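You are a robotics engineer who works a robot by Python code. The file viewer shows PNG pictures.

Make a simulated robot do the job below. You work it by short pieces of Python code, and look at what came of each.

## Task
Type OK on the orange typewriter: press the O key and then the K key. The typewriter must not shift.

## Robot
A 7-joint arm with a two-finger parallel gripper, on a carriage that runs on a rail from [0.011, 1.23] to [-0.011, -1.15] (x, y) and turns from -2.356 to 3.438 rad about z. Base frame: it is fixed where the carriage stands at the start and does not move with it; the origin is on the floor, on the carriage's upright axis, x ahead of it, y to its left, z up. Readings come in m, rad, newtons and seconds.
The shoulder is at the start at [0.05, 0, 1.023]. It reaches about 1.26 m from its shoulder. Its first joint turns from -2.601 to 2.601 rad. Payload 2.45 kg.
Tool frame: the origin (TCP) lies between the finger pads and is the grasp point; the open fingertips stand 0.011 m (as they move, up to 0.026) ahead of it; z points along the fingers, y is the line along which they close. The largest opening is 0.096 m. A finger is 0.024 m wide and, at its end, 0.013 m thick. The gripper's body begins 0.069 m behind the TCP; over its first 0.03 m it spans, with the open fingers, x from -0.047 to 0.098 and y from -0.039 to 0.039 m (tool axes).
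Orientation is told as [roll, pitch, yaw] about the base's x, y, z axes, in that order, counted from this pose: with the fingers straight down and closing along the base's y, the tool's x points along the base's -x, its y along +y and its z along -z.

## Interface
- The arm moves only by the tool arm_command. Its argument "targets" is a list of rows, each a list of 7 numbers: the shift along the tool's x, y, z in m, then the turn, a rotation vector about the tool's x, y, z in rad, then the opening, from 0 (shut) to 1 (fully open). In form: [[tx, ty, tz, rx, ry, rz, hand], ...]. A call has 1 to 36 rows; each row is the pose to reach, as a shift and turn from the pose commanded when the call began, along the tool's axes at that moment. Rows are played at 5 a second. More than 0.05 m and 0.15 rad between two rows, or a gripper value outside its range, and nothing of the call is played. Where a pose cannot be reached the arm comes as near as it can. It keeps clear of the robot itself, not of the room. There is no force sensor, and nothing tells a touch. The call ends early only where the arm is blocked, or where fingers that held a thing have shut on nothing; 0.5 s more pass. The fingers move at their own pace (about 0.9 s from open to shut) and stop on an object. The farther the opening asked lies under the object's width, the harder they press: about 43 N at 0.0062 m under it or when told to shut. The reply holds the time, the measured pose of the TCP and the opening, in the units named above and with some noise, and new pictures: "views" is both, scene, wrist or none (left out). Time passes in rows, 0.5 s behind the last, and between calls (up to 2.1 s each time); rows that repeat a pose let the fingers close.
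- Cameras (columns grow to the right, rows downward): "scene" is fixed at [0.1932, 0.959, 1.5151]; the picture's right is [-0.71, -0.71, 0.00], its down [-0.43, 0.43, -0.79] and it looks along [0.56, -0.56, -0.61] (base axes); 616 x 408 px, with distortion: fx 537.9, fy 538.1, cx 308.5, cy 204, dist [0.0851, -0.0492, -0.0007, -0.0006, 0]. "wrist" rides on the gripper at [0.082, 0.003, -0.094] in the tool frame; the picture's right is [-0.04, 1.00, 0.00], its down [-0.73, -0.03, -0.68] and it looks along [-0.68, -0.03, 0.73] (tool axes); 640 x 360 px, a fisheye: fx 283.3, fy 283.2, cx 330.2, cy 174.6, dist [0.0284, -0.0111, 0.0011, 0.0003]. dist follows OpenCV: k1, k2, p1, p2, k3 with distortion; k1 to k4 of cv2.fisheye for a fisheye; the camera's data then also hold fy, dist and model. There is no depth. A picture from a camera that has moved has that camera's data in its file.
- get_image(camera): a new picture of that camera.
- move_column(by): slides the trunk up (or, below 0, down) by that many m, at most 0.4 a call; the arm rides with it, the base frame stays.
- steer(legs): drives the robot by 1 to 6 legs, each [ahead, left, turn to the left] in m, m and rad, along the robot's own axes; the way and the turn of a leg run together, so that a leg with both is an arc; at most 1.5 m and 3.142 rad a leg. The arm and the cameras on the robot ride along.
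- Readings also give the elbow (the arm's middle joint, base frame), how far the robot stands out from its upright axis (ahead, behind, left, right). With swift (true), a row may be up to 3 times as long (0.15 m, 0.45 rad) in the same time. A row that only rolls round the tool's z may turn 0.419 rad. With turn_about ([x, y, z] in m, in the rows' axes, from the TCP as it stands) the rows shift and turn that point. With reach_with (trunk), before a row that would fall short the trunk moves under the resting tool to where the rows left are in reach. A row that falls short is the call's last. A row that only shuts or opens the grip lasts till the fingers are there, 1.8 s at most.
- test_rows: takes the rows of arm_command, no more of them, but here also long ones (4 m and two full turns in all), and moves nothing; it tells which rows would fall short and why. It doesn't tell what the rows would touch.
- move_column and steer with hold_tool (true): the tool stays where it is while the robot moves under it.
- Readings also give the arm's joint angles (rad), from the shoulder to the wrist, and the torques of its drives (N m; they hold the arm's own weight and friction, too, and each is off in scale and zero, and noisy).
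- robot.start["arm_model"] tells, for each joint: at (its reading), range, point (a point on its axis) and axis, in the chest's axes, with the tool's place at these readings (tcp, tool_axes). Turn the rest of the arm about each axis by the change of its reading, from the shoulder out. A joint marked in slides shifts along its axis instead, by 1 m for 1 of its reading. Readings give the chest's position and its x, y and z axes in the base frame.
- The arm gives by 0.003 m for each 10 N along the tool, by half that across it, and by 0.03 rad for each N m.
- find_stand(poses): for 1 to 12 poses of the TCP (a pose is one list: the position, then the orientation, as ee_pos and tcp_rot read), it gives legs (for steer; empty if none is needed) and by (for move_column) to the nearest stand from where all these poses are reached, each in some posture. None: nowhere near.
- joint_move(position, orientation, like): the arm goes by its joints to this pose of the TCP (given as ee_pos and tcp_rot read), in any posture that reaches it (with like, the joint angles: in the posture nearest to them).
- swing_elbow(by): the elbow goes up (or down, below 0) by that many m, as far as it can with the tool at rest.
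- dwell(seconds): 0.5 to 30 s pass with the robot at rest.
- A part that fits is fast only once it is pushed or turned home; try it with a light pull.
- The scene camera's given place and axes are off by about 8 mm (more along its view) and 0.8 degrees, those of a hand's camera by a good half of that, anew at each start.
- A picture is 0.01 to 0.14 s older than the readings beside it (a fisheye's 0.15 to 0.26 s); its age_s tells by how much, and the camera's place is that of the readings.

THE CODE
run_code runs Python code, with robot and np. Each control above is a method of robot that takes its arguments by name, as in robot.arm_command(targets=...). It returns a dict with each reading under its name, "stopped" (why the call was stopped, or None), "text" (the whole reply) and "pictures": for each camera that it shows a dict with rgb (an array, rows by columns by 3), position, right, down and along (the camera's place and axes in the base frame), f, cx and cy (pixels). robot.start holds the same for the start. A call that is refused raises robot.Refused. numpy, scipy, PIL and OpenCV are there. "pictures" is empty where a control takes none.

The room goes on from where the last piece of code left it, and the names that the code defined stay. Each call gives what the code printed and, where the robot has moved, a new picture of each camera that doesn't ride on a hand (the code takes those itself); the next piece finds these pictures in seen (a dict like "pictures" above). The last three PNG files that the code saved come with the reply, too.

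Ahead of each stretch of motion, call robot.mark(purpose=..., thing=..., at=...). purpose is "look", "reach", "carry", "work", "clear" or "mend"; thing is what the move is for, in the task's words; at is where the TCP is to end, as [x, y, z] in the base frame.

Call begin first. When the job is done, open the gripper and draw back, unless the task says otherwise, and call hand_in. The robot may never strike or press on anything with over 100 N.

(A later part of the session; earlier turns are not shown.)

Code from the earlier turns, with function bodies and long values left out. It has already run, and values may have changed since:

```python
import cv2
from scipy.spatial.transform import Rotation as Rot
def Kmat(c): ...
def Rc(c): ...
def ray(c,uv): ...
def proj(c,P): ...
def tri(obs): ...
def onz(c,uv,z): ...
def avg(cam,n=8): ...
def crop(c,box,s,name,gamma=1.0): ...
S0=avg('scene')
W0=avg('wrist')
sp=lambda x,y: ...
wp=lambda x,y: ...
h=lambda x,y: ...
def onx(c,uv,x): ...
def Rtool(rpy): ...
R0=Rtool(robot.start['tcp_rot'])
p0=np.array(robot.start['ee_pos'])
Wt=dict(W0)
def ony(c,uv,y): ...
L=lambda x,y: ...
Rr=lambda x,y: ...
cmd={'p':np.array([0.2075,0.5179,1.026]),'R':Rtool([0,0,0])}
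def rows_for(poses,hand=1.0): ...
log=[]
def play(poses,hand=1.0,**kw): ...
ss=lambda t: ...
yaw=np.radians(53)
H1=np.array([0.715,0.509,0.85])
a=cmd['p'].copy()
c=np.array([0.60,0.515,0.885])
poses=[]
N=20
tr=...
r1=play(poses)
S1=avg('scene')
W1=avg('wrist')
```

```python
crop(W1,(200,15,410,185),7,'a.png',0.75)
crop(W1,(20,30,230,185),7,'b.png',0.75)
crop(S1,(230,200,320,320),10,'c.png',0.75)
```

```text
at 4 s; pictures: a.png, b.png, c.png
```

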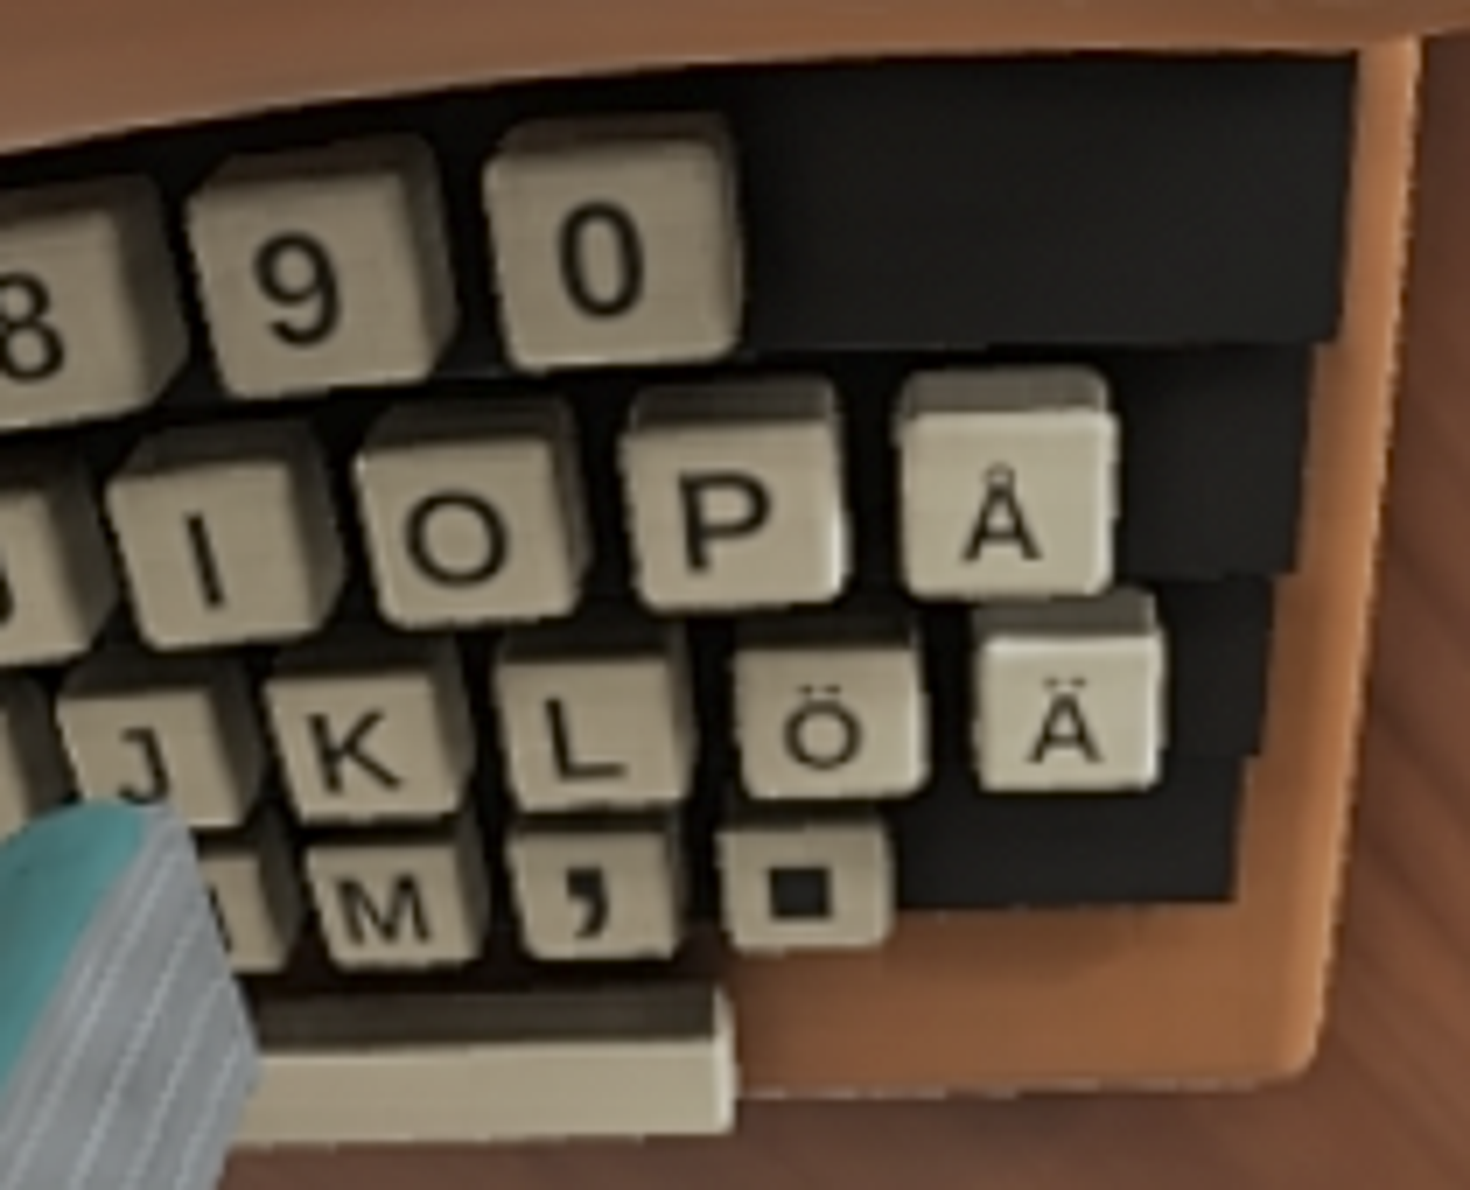

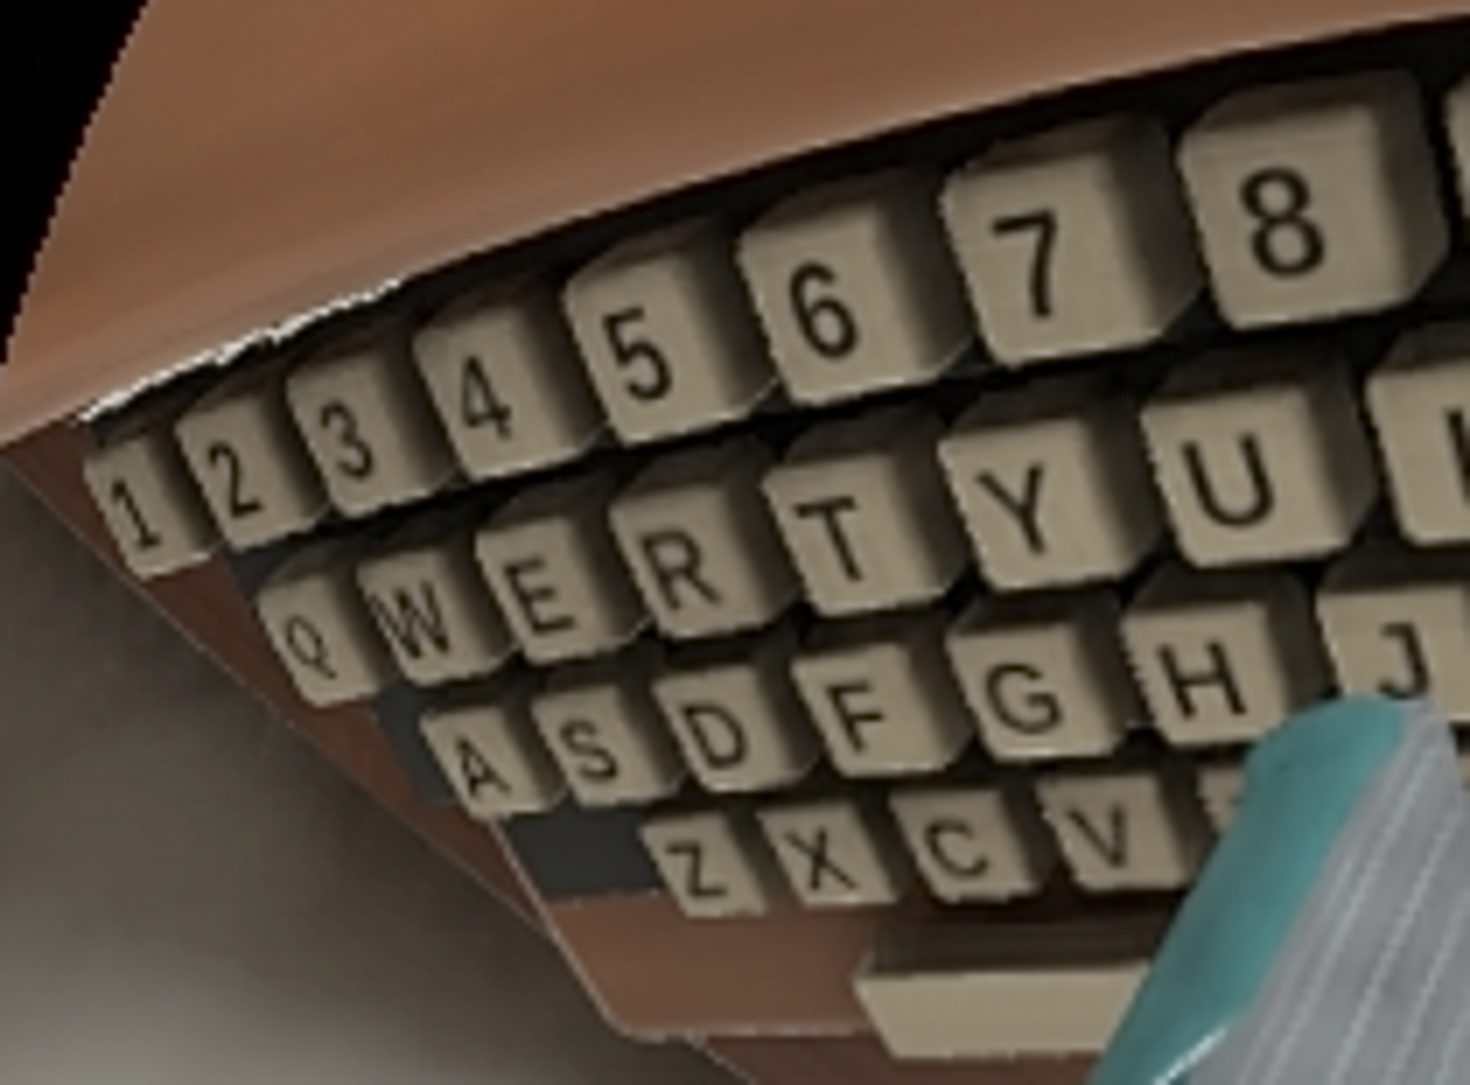

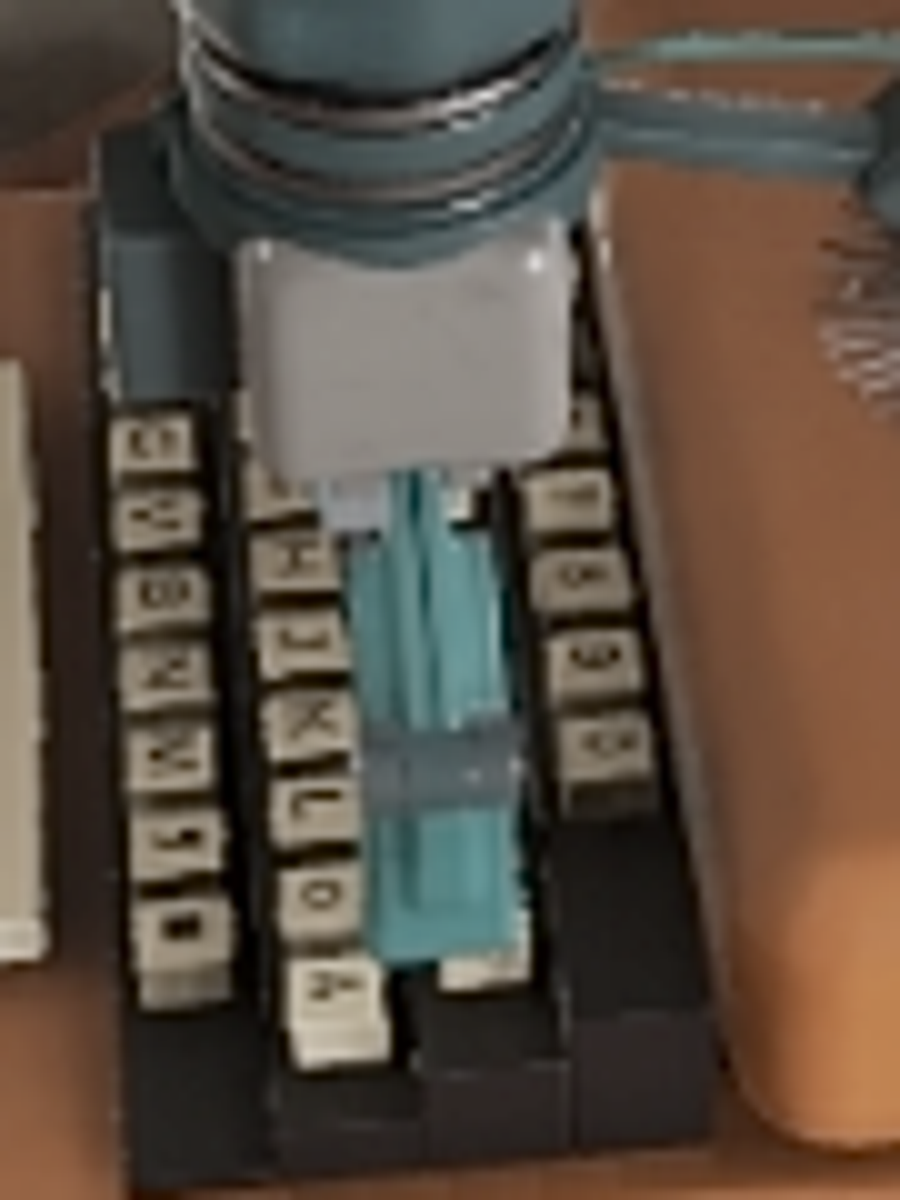

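```python
from scipy.optimize import least_squares
ROWS=['1234567890','QWERTYUIOPÅ','ASDFGHJKLÖÄ','ZXCVBNM,.']
idx={ch:(r,i) for r,row in enumerate(ROWS) for i,ch in enumerate(row)}
mk=lambda x0,y0,s:(lambda x,y:(x0+x/s-.5,y0+y/s-.5))
pa=mk(200,15,7);pb=mk(20,30,7);pc=mk(230,200,10)
kw1={k:pa(*v) for k,v in {'0':(601,260),'9':(297,290),'I':(203,561),'O':(457,540),'P':(727,521),'Å':(1001,515),'K':(356,750),'L':(585,738),'Ö':(822,728),'Ä':(1065,722),'M':(384,910),',':(588,903),'.':(801,894)}.items()}
kw1.update({k:pb(*v) for k,v in {'1':(132,514),'2':(232,480),'3':(346,441),'4':(482,400),'5':(640,356),'6':(824,311),'7':(1034,266),'8':(1282,223),'Q':(308,647),'W':(410,622),'E':(538,595),'R':(678,568),'T':(838,542),'Y':(1024,512),'U':(1228,482),'A':(475,767),'S':(589,751),'D':(714,735),'F':(860,715),'G':(1022,698),'H':(1202,680),'Z':(696,869),'X':(820,860),'C':(956,850),'V':(1108,838)}.items()})
ks=dict(zip(''.join(ROWS),[sp(*v) for v in [(632,110),(642,170),(653,230),(664,292),(673,355),(684,422),(695,490),(706,561),(716,636),(728,712),(525,167),(533,228),(542,290),(551,353),(558,420),(567,486),(574,556),(583,628),(591,703),(601,780),(610,860),(415,225),(422,286),(428,348),(436,414),(443,480),(448,549),(454,620),(461,693),(467,770),(474,850),(482,931),(309,318),(313,380),(318,445),(322,510),(328,579),(332,651),(336,724),(340,800),(344,879)]]))
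# nominal hand camera in tool frame
R1=Rtool(r1['tcp_rot']);p1=np.array(r1['ee_pos'])
print(R1.T@(W1['position']-p1),(R1.T@Rc(W1)).T)
camT_p=np.array([0.082,0.003,-0.094]); camT_R=Rot.from_matrix([R1.T@Rc(W1),Rc(Wt)]).mean().as_matrix()
def setcam(c,p,R):
    d=dict(c);d['position']=p;d['right'],d['down'],d['along']=R.T;return d
def adj(c,e):
    R=Rc(c); return setcam(c,c['position']+R@e[:3],R@Rot.from_rotvec(e[3:]).as_matrix())
def toolpose(Wc):
    R=Rc(Wc)@camT_R.T; return Wc['position']-R@camT_p,R
WT=setcam(W0,camT_p,camT_R)
def keypos(g,ch):
    r,i=idx[ch]; u=np.array([-np.sin(g[3]),np.cos(g[3]),0]);v=np.array([np.cos(g[3]),np.sin(g[3]),0])
    off=[g[7],0,g[8],g[9]][r]
    return g[:3]+u*((i-8)*g[4]+off)+v*(r-1)*g[5]-np.array([0,0,(r-1)*g[6]])
cams={'S0':S0,'W0':W0,'W1':W1}
keyobs=[('S0',ks,0.4),('W1',kw1,0.5),('W0',{'Å':wp(768,622),'Ä':wp(848,612)},1.0)]
free={'blackcorner':[('S0',sp(298,1122)),('W0',wp(1012,548))],'blackrear':[('S0',sp(825,1070)),('W0',wp(685,424))],
 'knob':[('S0',(200+1082/6-.5,150+805/6-.5)),('W0',wp(195,462))],
 'step0':[('S0',sp(695,960)),('W1',pa(1335,343))],'step1':[('S0',sp(563,1008)),('W1',pa(1295,575))],'step2':[('S0',sp(430,1062)),('W1',pa(1260,756))]}
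fing=[(L(479,150),(1,-1,0)),(L(538,340),(-1,-1,0)),(L(310,497),(1,-1,1)),(L(412,675),(-1,-1,1)),(Rr(225,117),(1,1,0)),(Rr(183,315),(-1,1,0)),(Rr(400,458),(1,1,1)),(Rr(312,645),(-1,1,1))]
hinge=[(L(153,520),-1),(Rr(569,475),1)]
sfing=[('W1',pc(440,770))]  # hinge centre of the near finger in scene
def solve():
    names=list(free)
    x0=np.r_[np.zeros(12),[0.772,0.476,0.769,yaw,0.0235,0.027,0.009,-0.01,0.006,0.018],[0.011,0.011,-0.031,0.013,0.062,-0.035],np.concatenate([tri([(cams[c],uv) for c,uv in free[n]])[0] for n in names])]
    def res(x,show=False):
        C={k:adj(c,x[:6] if k[0]=='S' else x[6:12]) for k,c in cams.items()};g=x[12:22];f=x[22:28];out={}
        out['prior']=np.r_[x[:3]/[.006,.006,.01],x[3:6]/.01,x[6:9]/.004,x[9:12]/.007,(f[1]-.011)/.001,(f[0]-.0115)/.001]
        for cn,o,sg in keyobs: out[cn]=((proj(C[cn],[keypos(g,k) for k in o])-np.array(list(o.values())))/sg).ravel()
        for j,n in enumerate(names): out[n]=np.concatenate([(proj(C[c],x[28+3*j:31+3*j])-uv)/.7 for c,uv in free[n]])
        wt=adj(WT,x[6:12])
        out['fing']=np.concatenate([(proj(wt,[s[0]*f[0],s[1]*0.048,f[1+s[2]]])-uv)/.8 for uv,s in fing]+[(proj(wt,[f[3],s*f[4],f[5]])-uv)/.6 for uv,s in hinge])
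        o=[]
        for cn,uv in sfing:
            p,R=toolpose(cams[cn]); o+=list((proj(C['S0'],p+R@[0,f[4],f[5]])-uv)/[.8,1.5])
        out['sfing']=np.array(o+[(f[3]-.014)/.002])
        if show:
            for k,v in out.items(): print(k,round(float(np.sqrt(np.mean(v**2))),2),np.round(v,1) if len(v)<24 else np.abs(v).max().round(1))
        return np.concatenate(list(out.values()))
    s=least_squares(res,x0,x_scale=0.01); res(s.x,True)
    sd=np.sqrt(np.diag(np.linalg.inv(s.jac.T@s.jac)))
    x=s.x
    print('scene',x[:6],'\nwrist',x[6:12],'\ngrid',x[12:22],'\nsd',sd[12:22],'\nfinger',x[22:28])
    for j,n in enumerate(names): print(n,x[28+3*j:31+3*j])
    print('O',keypos(x[12:22],'O'),'K',keypos(x[12:22],'K'))
    return x
X=solve()
print(toolpose(W1)[0],toolpose(W0)[0])
```

```text
[ 0.0786  0.0023 -0.0937] [[-0.0395  0.9992 -0.001 ]
 [-0.7344 -0.0297 -0.678 ]
 [-0.6775 -0.026   0.735 ]]
prior 0.63 [ 1.   0.7  0.4  0.2  0.7 -0.3 -0.   0.4  0.8 -1.5  0.5 -0.2 -0.2 -0.2]
S0 0.3 0.7
W1 0.36 1.1
W0 1.32 [-0.8  1.9  1.   1.4]
blackcorner 0.24 [ 0.  -0.3  0.2 -0.3]
blackrear 0.45 [ 0.1 -0.6  0.4 -0.6]
knob 0.19 [-0.1  0.2 -0.2  0.2]
step0 0.04 [ 0.1  0.  -0.   0. ]
step1 0.02 [ 0.  0. -0.  0.]
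step2 0.07 [-0.1 -0.1  0.  -0. ]
fing 1.14 [-1.5  0.3 -1.4 -1.2  1.5 -0.7  1.9  1.1  1.5  0.1  1.1 -1.8 -1.2 -0.  -0.9  1.7 -0.4 -0.1 -0.4  0.1]
sfing 0.97 [ 1.2 -0.8 -0.9]
scene [ 0.0058  0.0044  0.0044  0.0022  0.0067 -0.0029] 
wrist [-0.      0.0015  0.0031 -0.0106  0.0034 -0.0015] 
grid [ 0.742   0.4819  0.7948  0.9198  0.0226  0.0266  0.01   -0.006   0.0061  0.0242] 
sd [0.0006 0.0003 0.0017 0.002  0.0002 0.0002 0.0002 0.0002 0.0002 0.0003] 
finger [ 0.0113  0.0108 -0.0313  0.0123  0.0605 -0.0346]
blackcorner [0.7252 0.5773 0.7575]
blackrear [0.6617 0.4926 0.7564]
knob [0.5655 0.3957 0.8315]
step0 [0.676  0.5143 0.7931]
step1 [0.6919 0.5354 0.7833]
step2 [0.708  0.5569 0.7721]
O [0.742  0.4819 0.7948] K [0.7712 0.493  0.7847]
[0.7164 0.5103 0.8503] [0.2086 0.5188 1.0255]
at 4 s; pictures: none, as the robot has not moved
```

```python
g=X[12:22];u=np.array([-np.sin(g[3]),np.cos(g[3]),0]);v=np.array([np.cos(g[3]),np.sin(g[3]),0]);ez=np.array([0,0,1.])
H2=keypos(g,'O')+0.054*u+ez*(0.011+0.015)
Rk=cmd['R'];a=cmd['p'].copy();c=np.r_[H2[:2],a[2]-0.01]
poses=[((1-t)**2*a+2*t*(1-t)*c+t*t*H2,Rk) for t in [ss(i/5) for i in range(1,6)]]
robot.mark(purpose='reach',thing='O key of the orange typewriter',at=H2.tolist())
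r2=play(poses)
```

```text
None cmd [0.699  0.5146 0.8208]
time: 5.7
ee_pos: [0.6974, 0.5144, 0.8211]
tcp_rot: [0.002, -0.001, 0.921]
opening: 0.0959
joint angles: [-0.672, 1.59, 0.175, 0.192, 0.002, -1.59, -0.25]
joint torques: [0.63, 27.81, 1.08, 0.67, -0.04, 0.15, 0.06]
elbow: [0.6149, 0.453, 1.0375]
joints allow a turn about the tool's z of: [3.142, -2.618]
trunk travel left (down, up): [-0.528, 0.182]
robot x, y, heading: [-0.0008, 0.0023, 0.001]
stands out: [0.756, 0.218, 1.441, 1.361]
chest position: [-0.0006, 0.0001, 1.0226]
chest axes: [[1.0, 0.0, 0.0], [0.0, 1.0, 0.0], [0.0, 0.0, 1.0]]
at 6 s; pictures: scene
```

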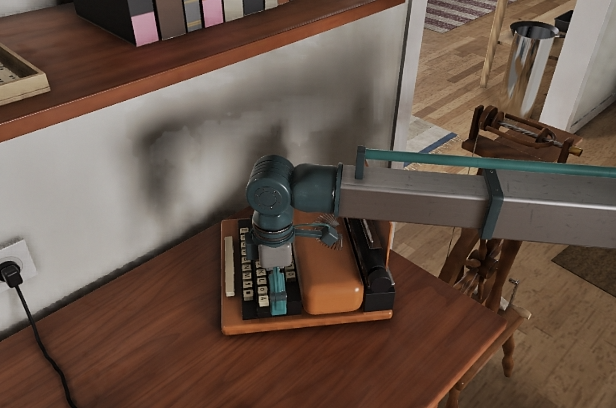

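```python
S2=avg('scene');W2=avg('wrist')
p,R=toolpose(W2);print(p,Rot.from_matrix(R@np.diag([-1,1,-1.])).as_euler('xyz'))
crop(W2,(190,30,420,200),6,'a.png',0.75)
crop(W2,(10,40,240,200),6,'b.png',0.75)
crop(S2,(235,215,325,335),10,'c.png',0.75)
C2=adj(W2,X[6:12])
for k in '90IOPÅLÖÄ,.': print(k,((proj(C2,keypos(g,k))+.5-[190,30])*6).round())
```

```text
[0.6982 0.5162 0.8217] [ 0.0011 -0.      0.9216]
9 [ 20. 396.]
0 [293. 366.]
I [-11. 619.]
O [210. 601.]
P [455. 585.]
Å [718. 573.]
L [361. 758.]
Ö [580. 749.]
Ä [807. 741.]
, [393. 881.]
. [583. 875.]
at 6 s; pictures: a.png, b.png, c.png
```

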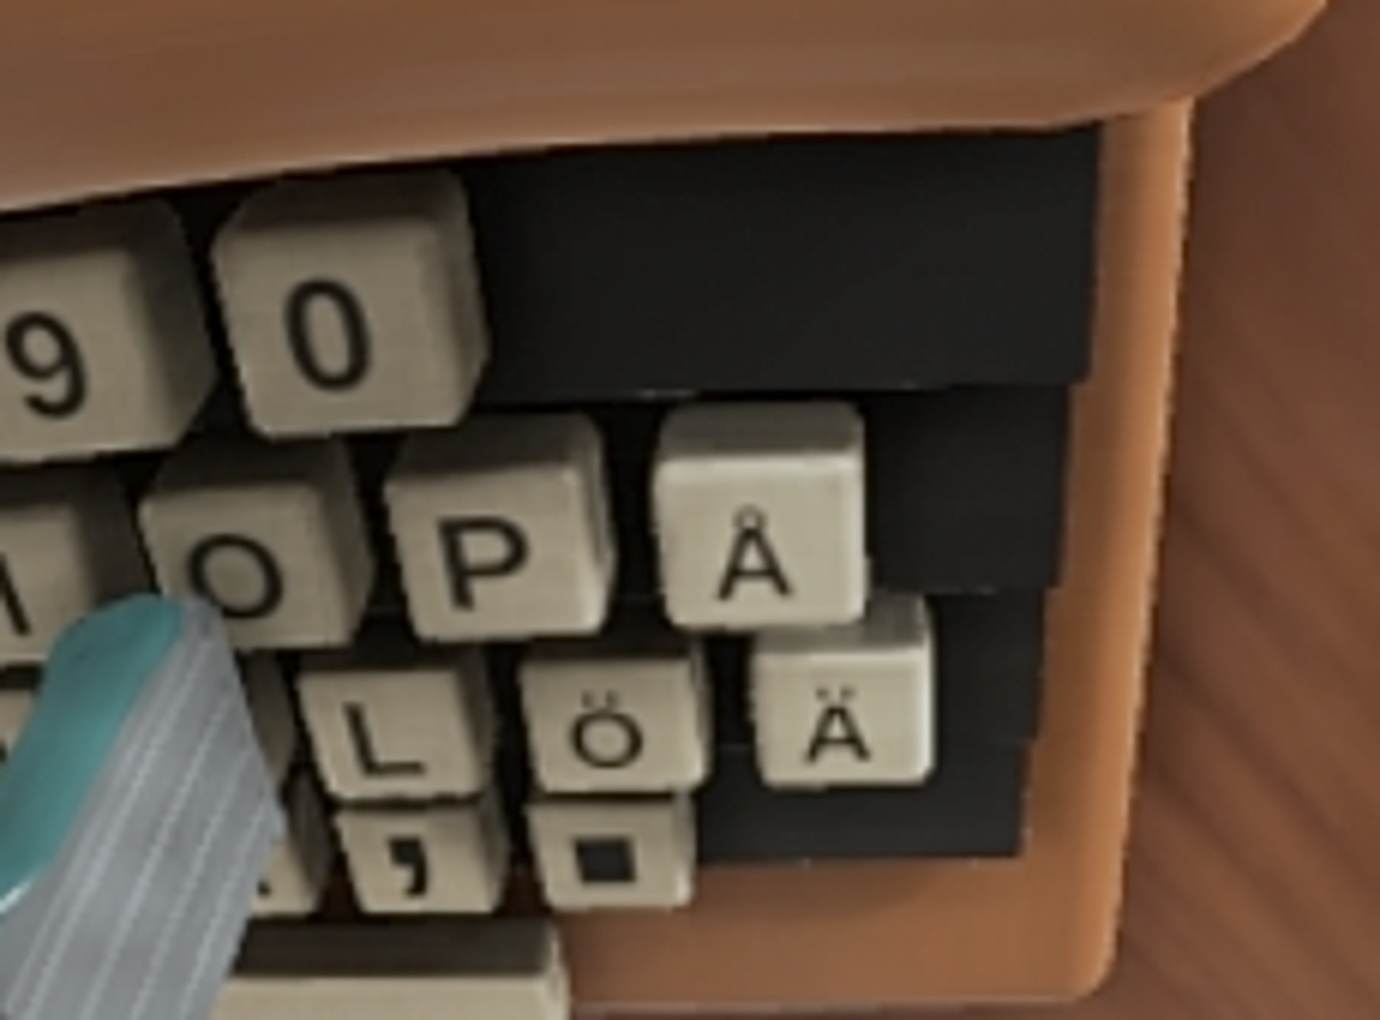

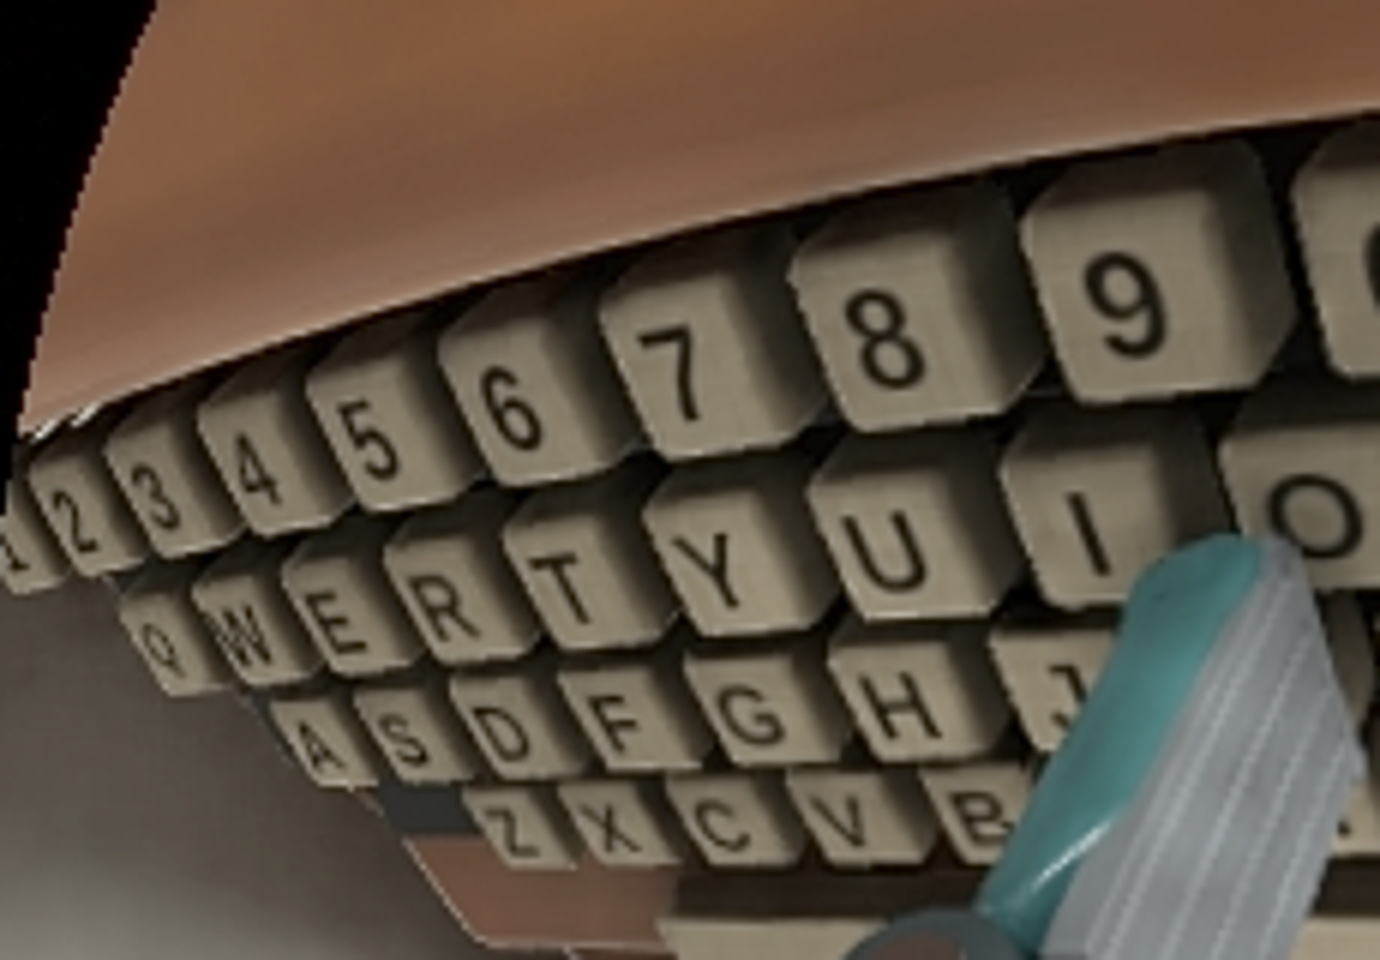

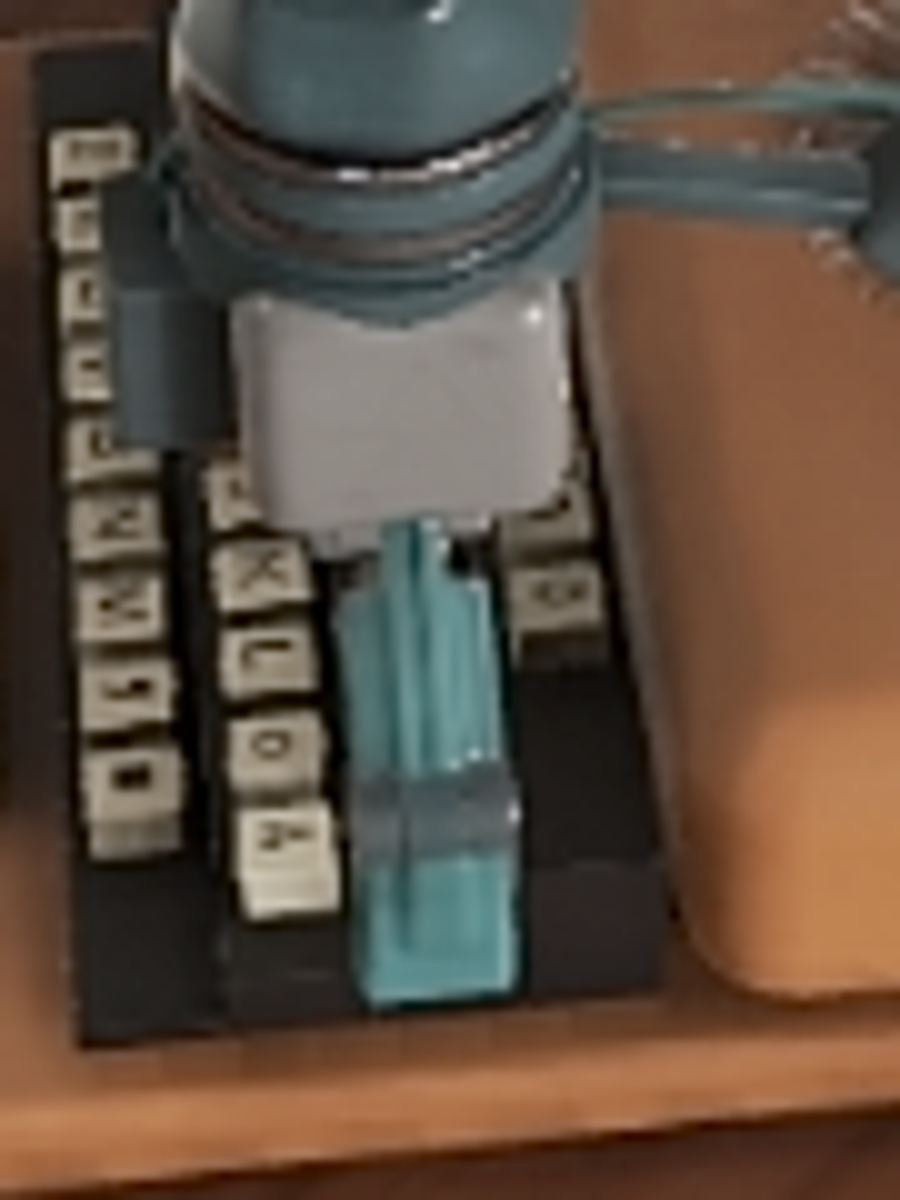

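```python
pa2=mk(190,30,6);pb2=mk(10,40,6);pc2=mk(235,215,10)
kw2={k:pa2(*v_) for k,v_ in {'0':(327,336),'9':(47,365),'O':(235,577),'P':(487,561),'Å':(751,553),'L':(384,740),'Ö':(606,732),'Ä':(837,726),',':(409,867),'.':(605,861)}.items()}
kw2.update({k:pb2(*v_) for k,v_ in {'2':(73,523),'3':(156,499),'4':(256,470),'5':(372,440),'6':(512,408),'7':(680,375),'8':(885,340),'Q':(160,650),'W':(238,636),'E':(333,622),'R':(445,608),'T':(570,591),'Y':(716,572),'U':(888,552),'I':(1088,534),'A':(312,747),'S':(402,740),'D':(502,731),'F':(620,724),'G':(750,715),'H':(901,706),'Z':(514,833),'X':(612,829),'C':(722,825),'V':(842,821)}.items()})
cams['W2']=W2; keyobs.append(('W2',kw2,0.5))
free['step0'].append(('W2',pa2(1087,382)));free['step1'].append(('W2',pa2(1058,588)));free['step2'].append(('W2',pa2(1036,740)))
free['step3']=[('W1',pa(1233,901)),('W2',pa2(1020,857))]
sfing=[('W1',pc(440,770)),('W2',pc2(435,820))]
stip=[('W1',pc(444,962)),('W2',pc2(441,1000))]
tp={'W0':np.mean([toolpose(W0)[0],p0,[0.2075,0.5179,1.026]],0),'W1':np.mean([toolpose(W1)[0],p1,H1],0),'W2':np.mean([toolpose(W2)[0],r2['ee_pos'],H2],0)}
def solve2(sig=0.0008,show=True):
    names=list(free);wn=list(tp);o0=28+3*len(names)
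    x0=np.r_[X[:28],np.concatenate([tri([(cams[c],uv) for c,uv in free[n]])[0] for n in names]),np.zeros(6*len(wn))]
    def build(x):
        C={'S0':adj(S0,x[:6])};T={}
        for j,n in enumerate(wn):
            e=x[o0+6*j:o0+6*j+6];R=toolpose(cams[n])[1]@Rot.from_rotvec(e[3:]).as_matrix();p=tp[n]+e[:3];T[n]=(p,R)
            C[n]=adj(setcam(cams[n],p+R@camT_p,R@camT_R),x[6:12])
        return C,T
    def res(x,show=False):
        C,T=build(x);g=x[12:22];f=x[22:28];out={}
        out['prior']=np.r_[x[:3]/[.006,.006,.01],x[3:6]/.01,x[6:9]/.004,x[9:12]/.007,(f[1]-.011)/.0005,(f[0]-.0115)/.001,(f[3]-.013)/.0015]
        out['pose']=(x[o0:].reshape(-1,6)/([sig]*3+[.002]*3)).ravel()
        for cn,o,sg in keyobs: out[cn]=((proj(C[cn],[keypos(g,k) for k in o])-np.array(list(o.values())))/sg).ravel()
        for j,n in enumerate(names): out[n]=np.concatenate([(proj(C[c],x[28+3*j:31+3*j])-uv)/.7 for c,uv in free[n]])
        wt=adj(WT,x[6:12])
        out['fing']=np.concatenate([(proj(wt,[s[0]*f[0],s[1]*0.048,f[1+s[2]]])-uv)/.8 for uv,s in fing]+[(proj(wt,[f[3],s*f[4],f[5]])-uv)/.6 for uv,s in hinge])
        o=[]
        for cn,uv in sfing:
            p,R=T[cn]; o+=list((proj(C['S0'],p+R@[0,f[4],f[5]])-uv)/[.5,1.5])
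        for cn,uv in stip:
            p,R=T[cn]; o+=list((proj(C['S0'],p+R@[0,0.057,0.010])-uv)/[.5,2])
        out['sfing']=np.array(o)
        if show:
            for k,v_ in out.items(): print(k,round(float(np.sqrt(np.mean(v_**2))),2),np.round(v_,1) if len(v_)<25 else np.abs(v_).max().round(1))
        return np.concatenate(list(out.values()))
    s=least_squares(res,x0,x_scale=0.01);x=s.x;res(x,show)
    sd=np.sqrt(np.diag(np.linalg.inv(s.jac.T@s.jac)));C,T=build(x)
    print('grid',x[12:22],'\nsd',sd[12:22])
    if show:
        print('scene',x[:6],'\nwrist',x[6:12],'\nfinger',x[22:28])
        for j,n in enumerate(names): print(n,x[28+3*j:31+3*j])
    p,R=T[wn[-1]]
    for k in 'OK': print(k,keypos(x[12:22],k),'in tool',R.T@(keypos(x[12:22],k)-p))
    return x,C,T
X2,C,T=solve2(); _=solve2(0.002,False);_=solve2(0.0003,False)
Wn=robot.get_image(camera='wrist')['pictures']['wrist'];print(Wn['position'],W2['position'],Wn['age_s'])
gray=lambda c:cv2.cvtColor(c['rgb'],cv2.COLOR_RGB2GRAY).astype(np.float32)
print(cv2.phaseCorrelate(gray(W2)[50:190,240:380],gray(Wn)[50:190,240:380]))
```

```text
prior 0.69 [ 1.   0.8  1.3  0.1  1.  -0.2  0.   0.5  0.7 -1.1  0.4 -0.2 -0.3 -0.2 -0.7]
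pose 0.76 [ 0.3 -0.   0.6 -0.  -1.   0.  -1.7  0.3 -0.7 -0.1  0.2  1.3  1.4 -0.2  0.2  0.2 -0.  -1.3]
S0 0.33 0.7
W1 0.36 1.1
W0 1.19 [-1.1  1.7  0.6  1.1]
W2 0.48 1.4
blackcorner 0.11 [ 0.  -0.1  0.1 -0.1]
blackrear 0.38 [ 0.1 -0.5  0.4 -0.5]
knob 0.07 [-0.   0.1 -0.1  0.1]
step0 0.32 [ 0.   0.2  0.5 -0.2 -0.5  0.2]
step1 0.12 [ 0.   0.1  0.1 -0.1 -0.1  0.1]
step2 0.12 [-0.1 -0.2  0.   0.1  0.  -0.2]
step3 0.05 [ 0.1  0.  -0.1 -0. ]
fing 1.11 [-1.3  0.4 -1.3 -1.1  1.5 -0.7  1.9  1.2  1.3  0.1  1.  -1.8 -1.3 -0.1 -0.8  1.8 -0.4 -0.1 -0.3 -0. ]
sfing 0.75 [ 0.6 -0.1  0.  -0.8  1.1 -0.9 -0.3 -1.2]
grid [ 0.7382  0.4802  0.7961  0.9162  0.0223  0.0263  0.01   -0.0059  0.006   0.0239] 
sd [0.0008 0.0006 0.0011 0.0025 0.0001 0.0002 0.0002 0.0002 0.0001 0.0002]
scene [ 0.0058  0.0048  0.0133  0.0014  0.01   -0.0025] 
wrist [ 0.0001  0.0019  0.0029 -0.0074  0.0026 -0.0012] 
finger [ 0.0113  0.0108 -0.0314  0.0119  0.0608 -0.0345]
blackcorner [0.7205 0.5755 0.7608]
blackrear [0.6581 0.4915 0.759 ]
knob [0.5635 0.3952 0.8329]
step0 [0.6729 0.5126 0.7944]
step1 [0.6888 0.5332 0.7847]
step2 [0.7049 0.5543 0.7737]
step3 [0.7197 0.5734 0.766 ]
O [0.7382 0.4802 0.7961] in tool [ 0.0043 -0.0519  0.0252]
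K [0.7671 0.4911 0.7861] in tool [-0.0218 -0.0685  0.0352]
grid [ 0.7376  0.4802  0.796   0.9163  0.0223  0.0262  0.0101 -0.0058  0.006   0.0239] 
sd [0.0015 0.0013 0.0017 0.0027 0.0002 0.0002 0.0002 0.0002 0.0001 0.0002]
O [0.7376 0.4802 0.796 ] in tool [ 0.0046 -0.0518  0.0249]
K [0.7665 0.491  0.786 ] in tool [-0.0215 -0.0683  0.0349]
grid [ 0.739   0.4803  0.795   0.9167  0.0226  0.0265  0.0101 -0.006   0.0061  0.0242] 
sd [0.0005 0.0003 0.001  0.0024 0.0001 0.0002 0.0001 0.0002 0.0001 0.0002]
O [0.739  0.4803 0.795 ] in tool [ 0.0036 -0.0526  0.0263]
K [0.7681 0.4913 0.7849] in tool [-0.0227 -0.0692  0.0364]
[0.6463 0.4526 0.9157] [0.6463 0.4526 0.9157] 0.236
((-0.004925931834193875, 0.005891739806145324), 0.9994662159386977)
at 6 s; pictures: none, as the robot has not moved
```

```python
g=X2[12:22];u=np.array([-np.sin(g[3]),np.cos(g[3]),0]);v=np.array([np.cos(g[3]),np.sin(g[3]),0])
B=np.array([u,v,ez]);A=keypos(g,'Å')
for n,q in dict(left=(660,545),right=(865,545),back=(760,458),front=(765,628)).items(): print(n,B@(onz(C['W2'],pa2(*q),A[2]-0.0005)-A))
def onplane(c,uv,P,n):
    d=ray(c,uv);return c['position']+d*((P-c['position'])@n)/(d@n)
print('back bottom',B@(onplane(C['W2'],pa2(765,402),A-0.009*v,v)-A))
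print('side bottom scene',B@(onplane(C['S0'],sp(617,931),A+0.009*u,u)-A))
print('side bottom scene',B@(onplane(C['S0'],sp(487,1003),keypos(g,'Ä')+0.009*u,u)-keypos(g,'Ä')))
wt=adj(WT,X2[6:12])
for q in [(215,603),(160,595),(110,603),(60,640),(35,710)]: print(q,onx(wt,pa2(*q),0.011))
# paper rest vs arm
P,e=tri([(C['S0'],(200+1153/6-.5,150+445/6-.5)),(C['W0'],h(487,578))]);print('paper',P,e)
for k in 'OK':
    w_=keypos(g,k)+0.054*u+ez*(0.011-0.009+0.2166);s_=np.array([0.05,0,1.0226]);d=(w_-s_)/np.linalg.norm(w_-s_);q=(P-s_)-d*((P-s_)@d);print(k,q,np.linalg.norm(q))
# arm section from scene picture
w_=np.array(r1['ee_pos'])+ez*.2166;d=(w_-s_)/np.linalg.norm(w_-s_);n=np.cross(ez,d);n/=np.linalg.norm(n)
for hw in(0.03,0.035,0.04): print(hw,[ (onplane(C['S0'],h(*q),w_+hw*n,n)).round(3) for q in [(800,353),(800,407),(1050,388),(1050,457)]])
```

```text
left [-0.0076 -0.0006 -0.0005]
right [ 0.0092  0.     -0.0005]
back [ 0.0011 -0.0085 -0.0005]
front [ 0.0006  0.0081 -0.0005]
back bottom [ 0.0012 -0.009  -0.0092]
side bottom scene [ 0.009  -0.0002 -0.0103]
side bottom scene [ 0.009   0.0001 -0.0106]
(215, 603) [ 0.011  -0.0476  0.0111]
(160, 595) [ 0.011  -0.0529  0.0128]
(110, 603) [ 0.011  -0.0571  0.0122]
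(60, 640) [ 0.011  -0.0598  0.0076]
(35, 710) [ 0.011  -0.0585 -0.0013]
paper [0.587  0.3478 0.9229] [array([-0.5,  1. ]), array([-0.8,  0.7])]
O [ 0.0379 -0.0491 -0.0936] 0.1123071854553474
K [ 0.0323 -0.0445 -0.0864] 0.10235209461919643
0.03 [array([0.541, 0.413, 1.077]), array([0.537, 0.41 , 1.03 ]), array([0.405, 0.31 , 1.063]), array([0.394, 0.301, 1.003])]
0.035 [array([0.538, 0.418, 1.08 ]), array([0.534, 0.415, 1.033]), array([0.404, 0.315, 1.067]), array([0.392, 0.306, 1.007])]
0.04 [array([0.536, 0.422, 1.083]), array([0.532, 0.419, 1.037]), array([0.402, 0.32 , 1.07 ]), array([0.391, 0.311, 1.011])]
at 6 s; pictures: none, as the robot has not moved
```

```python
bias=T['W2'][0]-H2
def over(k,hgt): return keypos(g,k)+0.053*u+0.001*v+ez*(0.011+hgt)-bias
PO=over('O',-0.007);print(bias,PO-cmd['p'])
first=over('O',0.011);first[:2]=0.6*first[:2]+0.4*cmd['p'][:2]
poses=[(first,Rk)]+[(over('O',z),Rk) for z in(0.006,0.001,-0.003,-0.0058,-0.007)]
robot.mark(purpose='work',thing='O key of the orange typewriter',at=PO.tolist())
r3=play(poses)
S3=avg('scene',4);W3=avg('wrist',4)
print(toolpose(W3)[0])
crop(W3,(130,60,400,220),5,'a.png',0.7)
crop(S3,(200,150,410,350),5,'c.png',0.75)
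```

```text
[0.0003 0.0003 0.0006] [-0.0026 -0.0017 -0.0212]
None cmd [0.6964 0.5129 0.7995]
time: 7.3
ee_pos: [0.6961, 0.5132, 0.8035]
tcp_rot: [-0.007, 0.0, 0.924]
opening: 0.0962
joint angles: [-0.672, 1.566, 0.175, 0.192, -0.007, -1.564, -0.251]
joint torques: [0.08, 22.73, -0.24, -0.31, 0.32, -0.01, -0.02]
elbow: [0.6181, 0.4517, 1.0209]
joints allow a turn about the tool's z of: [3.142, -2.618]
trunk travel left (down, up): [-0.528, 0.182]
robot x, y, heading: [-0.0008, 0.0023, 0.001]
stands out: [0.756, 0.218, 1.441, 1.361]
chest position: [-0.0009, -0.0002, 1.0226]
chest axes: [[1.0, -0.0001, 0.0003], [0.0001, 1.0, 0.0003], [-0.0003, -0.0003, 1.0]]
[0.6986 0.5124 0.8032]
at 7 s; pictures: scene, a.png, c.png
```

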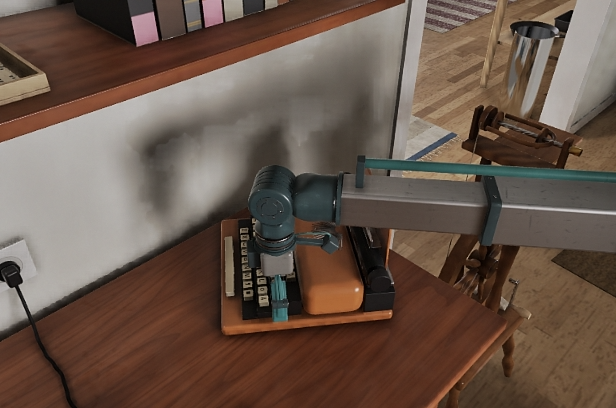

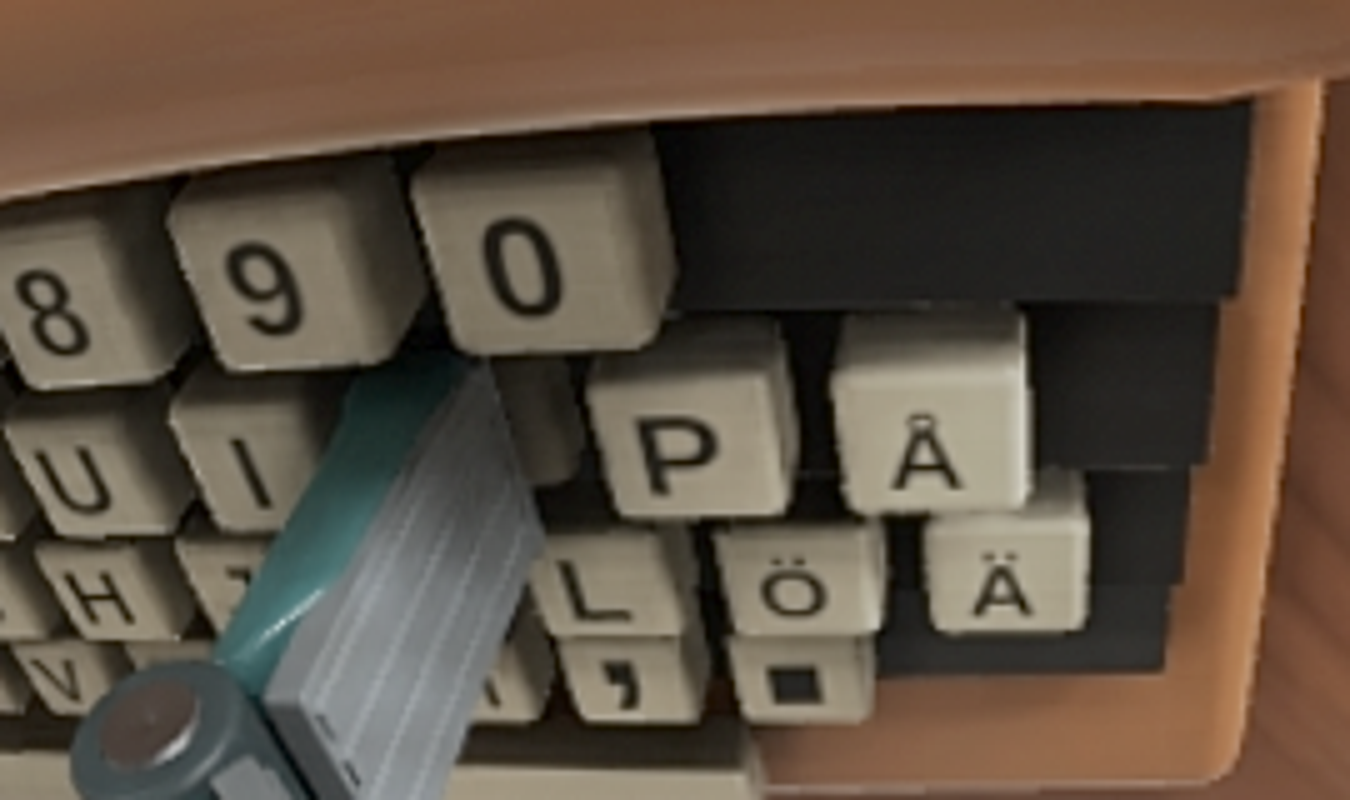

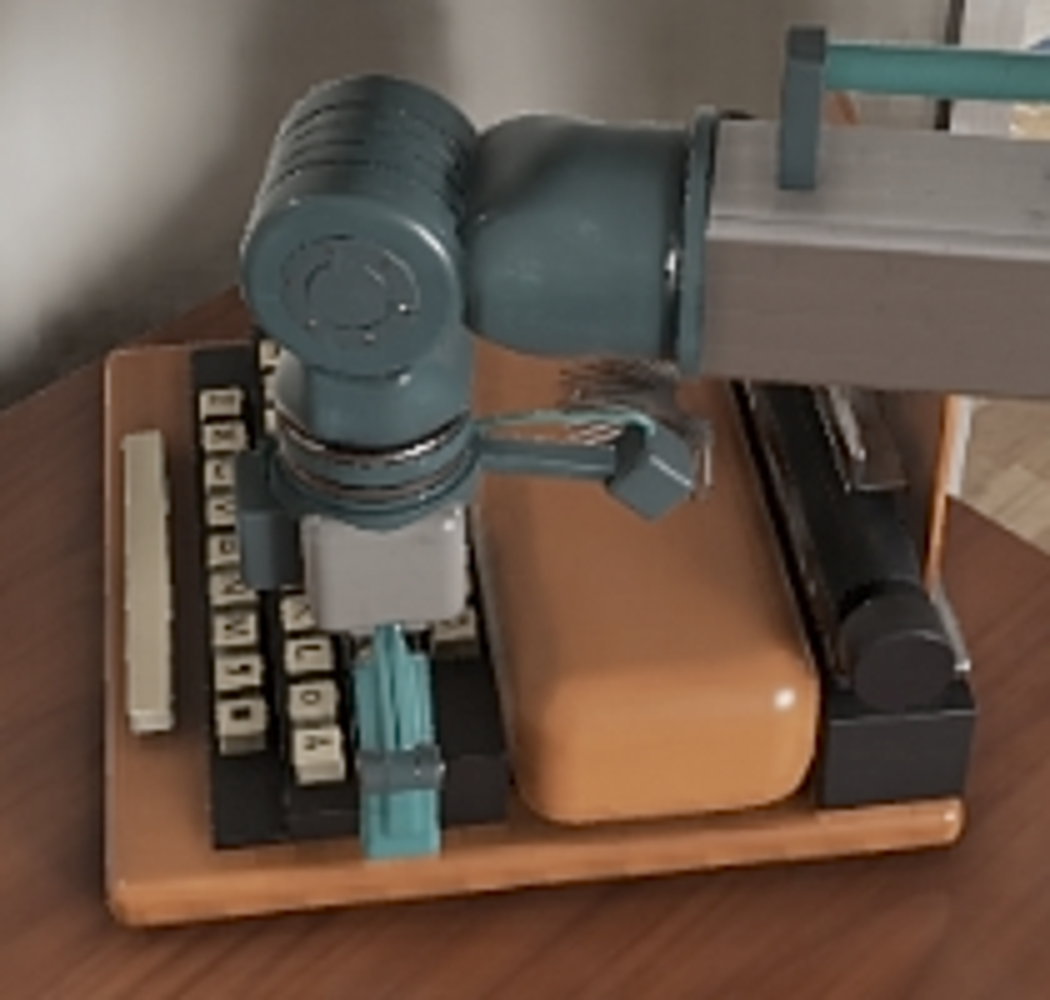

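```python
pa3=mk(130,60,5)
def pnp(c,obs):
    c0=adj(c,X2[6:12]);f=lambda e:np.r_[((proj(adj(c0,e),[keypos(g,k) for k in obs])-np.array(list(obs.values())))/.4).ravel(),e/([.003]*3+[.006]*3)]
    s=least_squares(f,np.zeros(6),x_scale=.01);print(s.x,dict(zip(obs,(s.fun[:-6].reshape(-1,2)*.4).round(1).tolist())));return adj(c0,s.x)
C3=pnp(W3,{k:pa3(*q) for k,q in {'8':(53,313),'9':(265,288),'0':(522,267),'U':(73,480),'I':(250,473),'P':(678,456),'Å':(926,452),'H':(97,597),'L':(594,592),'Ö':(792,585),'Ä':(1002,583),',':(622,686),'.':(796,685)}.items()})
for k,q in [('P',(700,519)),('Å',(940,514)),('I',(255,531)),('O',(548,486))]:
    P=keypos(g,k);print(k,B@(onplane(C3,pa3(*q),P+0.0083*v,v)-P))
crop(W3,(190,115,290,185),12,'a.png',0.5)
```

```text
[-0.     -0.001   0.0011 -0.001   0.0041 -0.0033] {'8': [-0.5, -0.2], '9': [0.0, 0.1], '0': [0.1, 0.1], 'U': [0.5, 0.3], 'I': [-0.2, -0.1], 'P': [0.2, -0.1], 'Å': [-0.1, -0.5], 'H': [0.2, 0.1], 'L': [-0.1, -0.2], 'Ö': [0.2, 0.6], 'Ä': [-0.0, 0.4], ',': [0.1, -0.2], '.': [-0.4, -0.1]}
P [ 0.0004  0.0083 -0.0008]
Å [ 0.0008  0.0083 -0.0008]
I [-0.0031  0.0083 -0.0008]
O [ 0.0061  0.0083 -0.0064]
at 7 s; pictures: a.png
```

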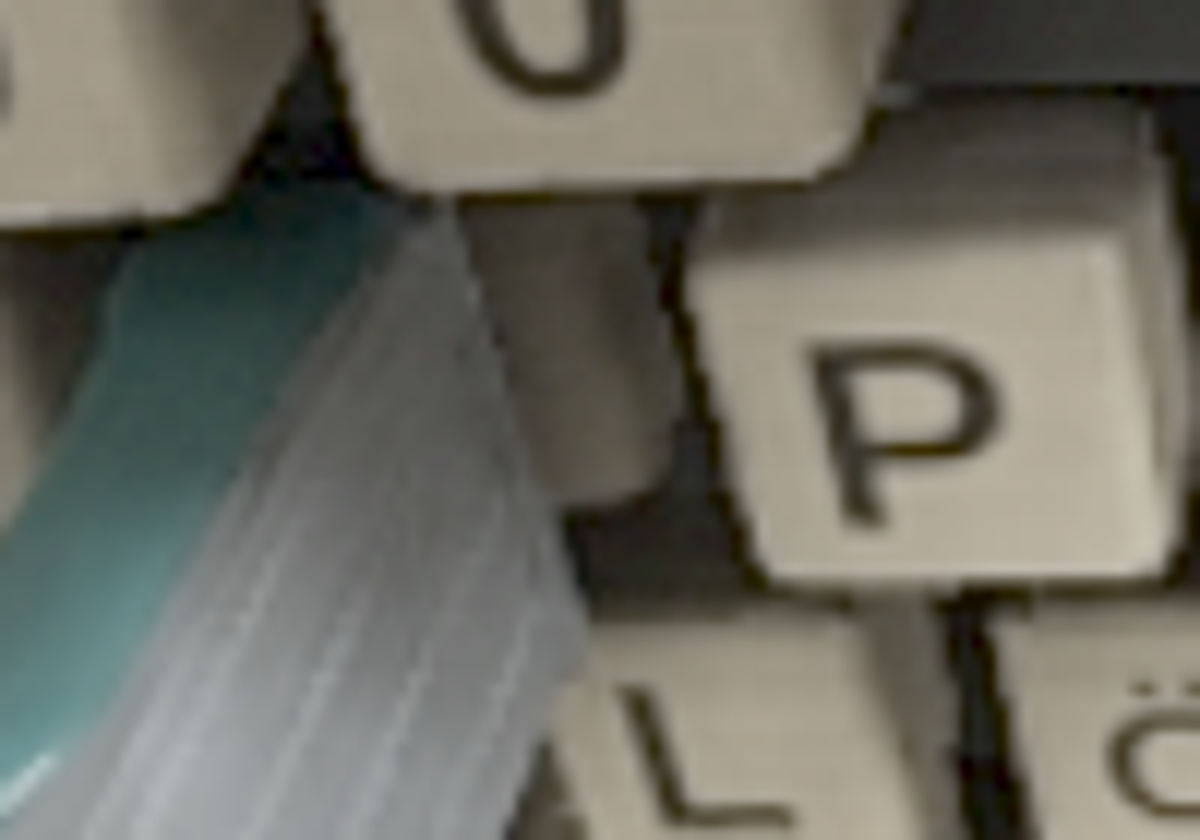

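```python
PO2=over('O',-0.009)+0.0006*u
robot.mark(purpose='work',thing='O key of the orange typewriter',at=PO2.tolist())
r4=play([(PO2,Rk)])
W4=avg('wrist',4)
print(toolpose(W4)[0])
crop(W4,(130,60,400,220),5,'a.png',0.7)
```

```text
None cmd [0.6959 0.5133 0.7975]
time: 7.9
ee_pos: [0.6986, 0.5129, 0.8012]
tcp_rot: [-0.014, -0.003, 0.923]
opening: 0.0962
joint angles: [-0.674, 1.566, 0.175, 0.19, -0.014, -1.56, -0.25]
joint torques: [-2.02, 18.32, -3.77, -2.67, 1.03, -0.54, 0.2]
elbow: [0.6168, 0.4535, 1.0181]
joints allow a turn about the tool's z of: [3.142, -2.618]
trunk travel left (down, up): [-0.528, 0.182]
robot x, y, heading: [-0.0008, 0.0023, 0.001]
stands out: [0.756, 0.219, 1.441, 1.361]
chest position: [-0.001, -0.0003, 1.0227]
chest axes: [[1.0, -0.0002, 0.0004], [0.0002, 1.0, 0.0004], [-0.0004, -0.0004, 1.0]]
[0.6988 0.5121 0.8025]
at 8 s; pictures: scene, a.png
```

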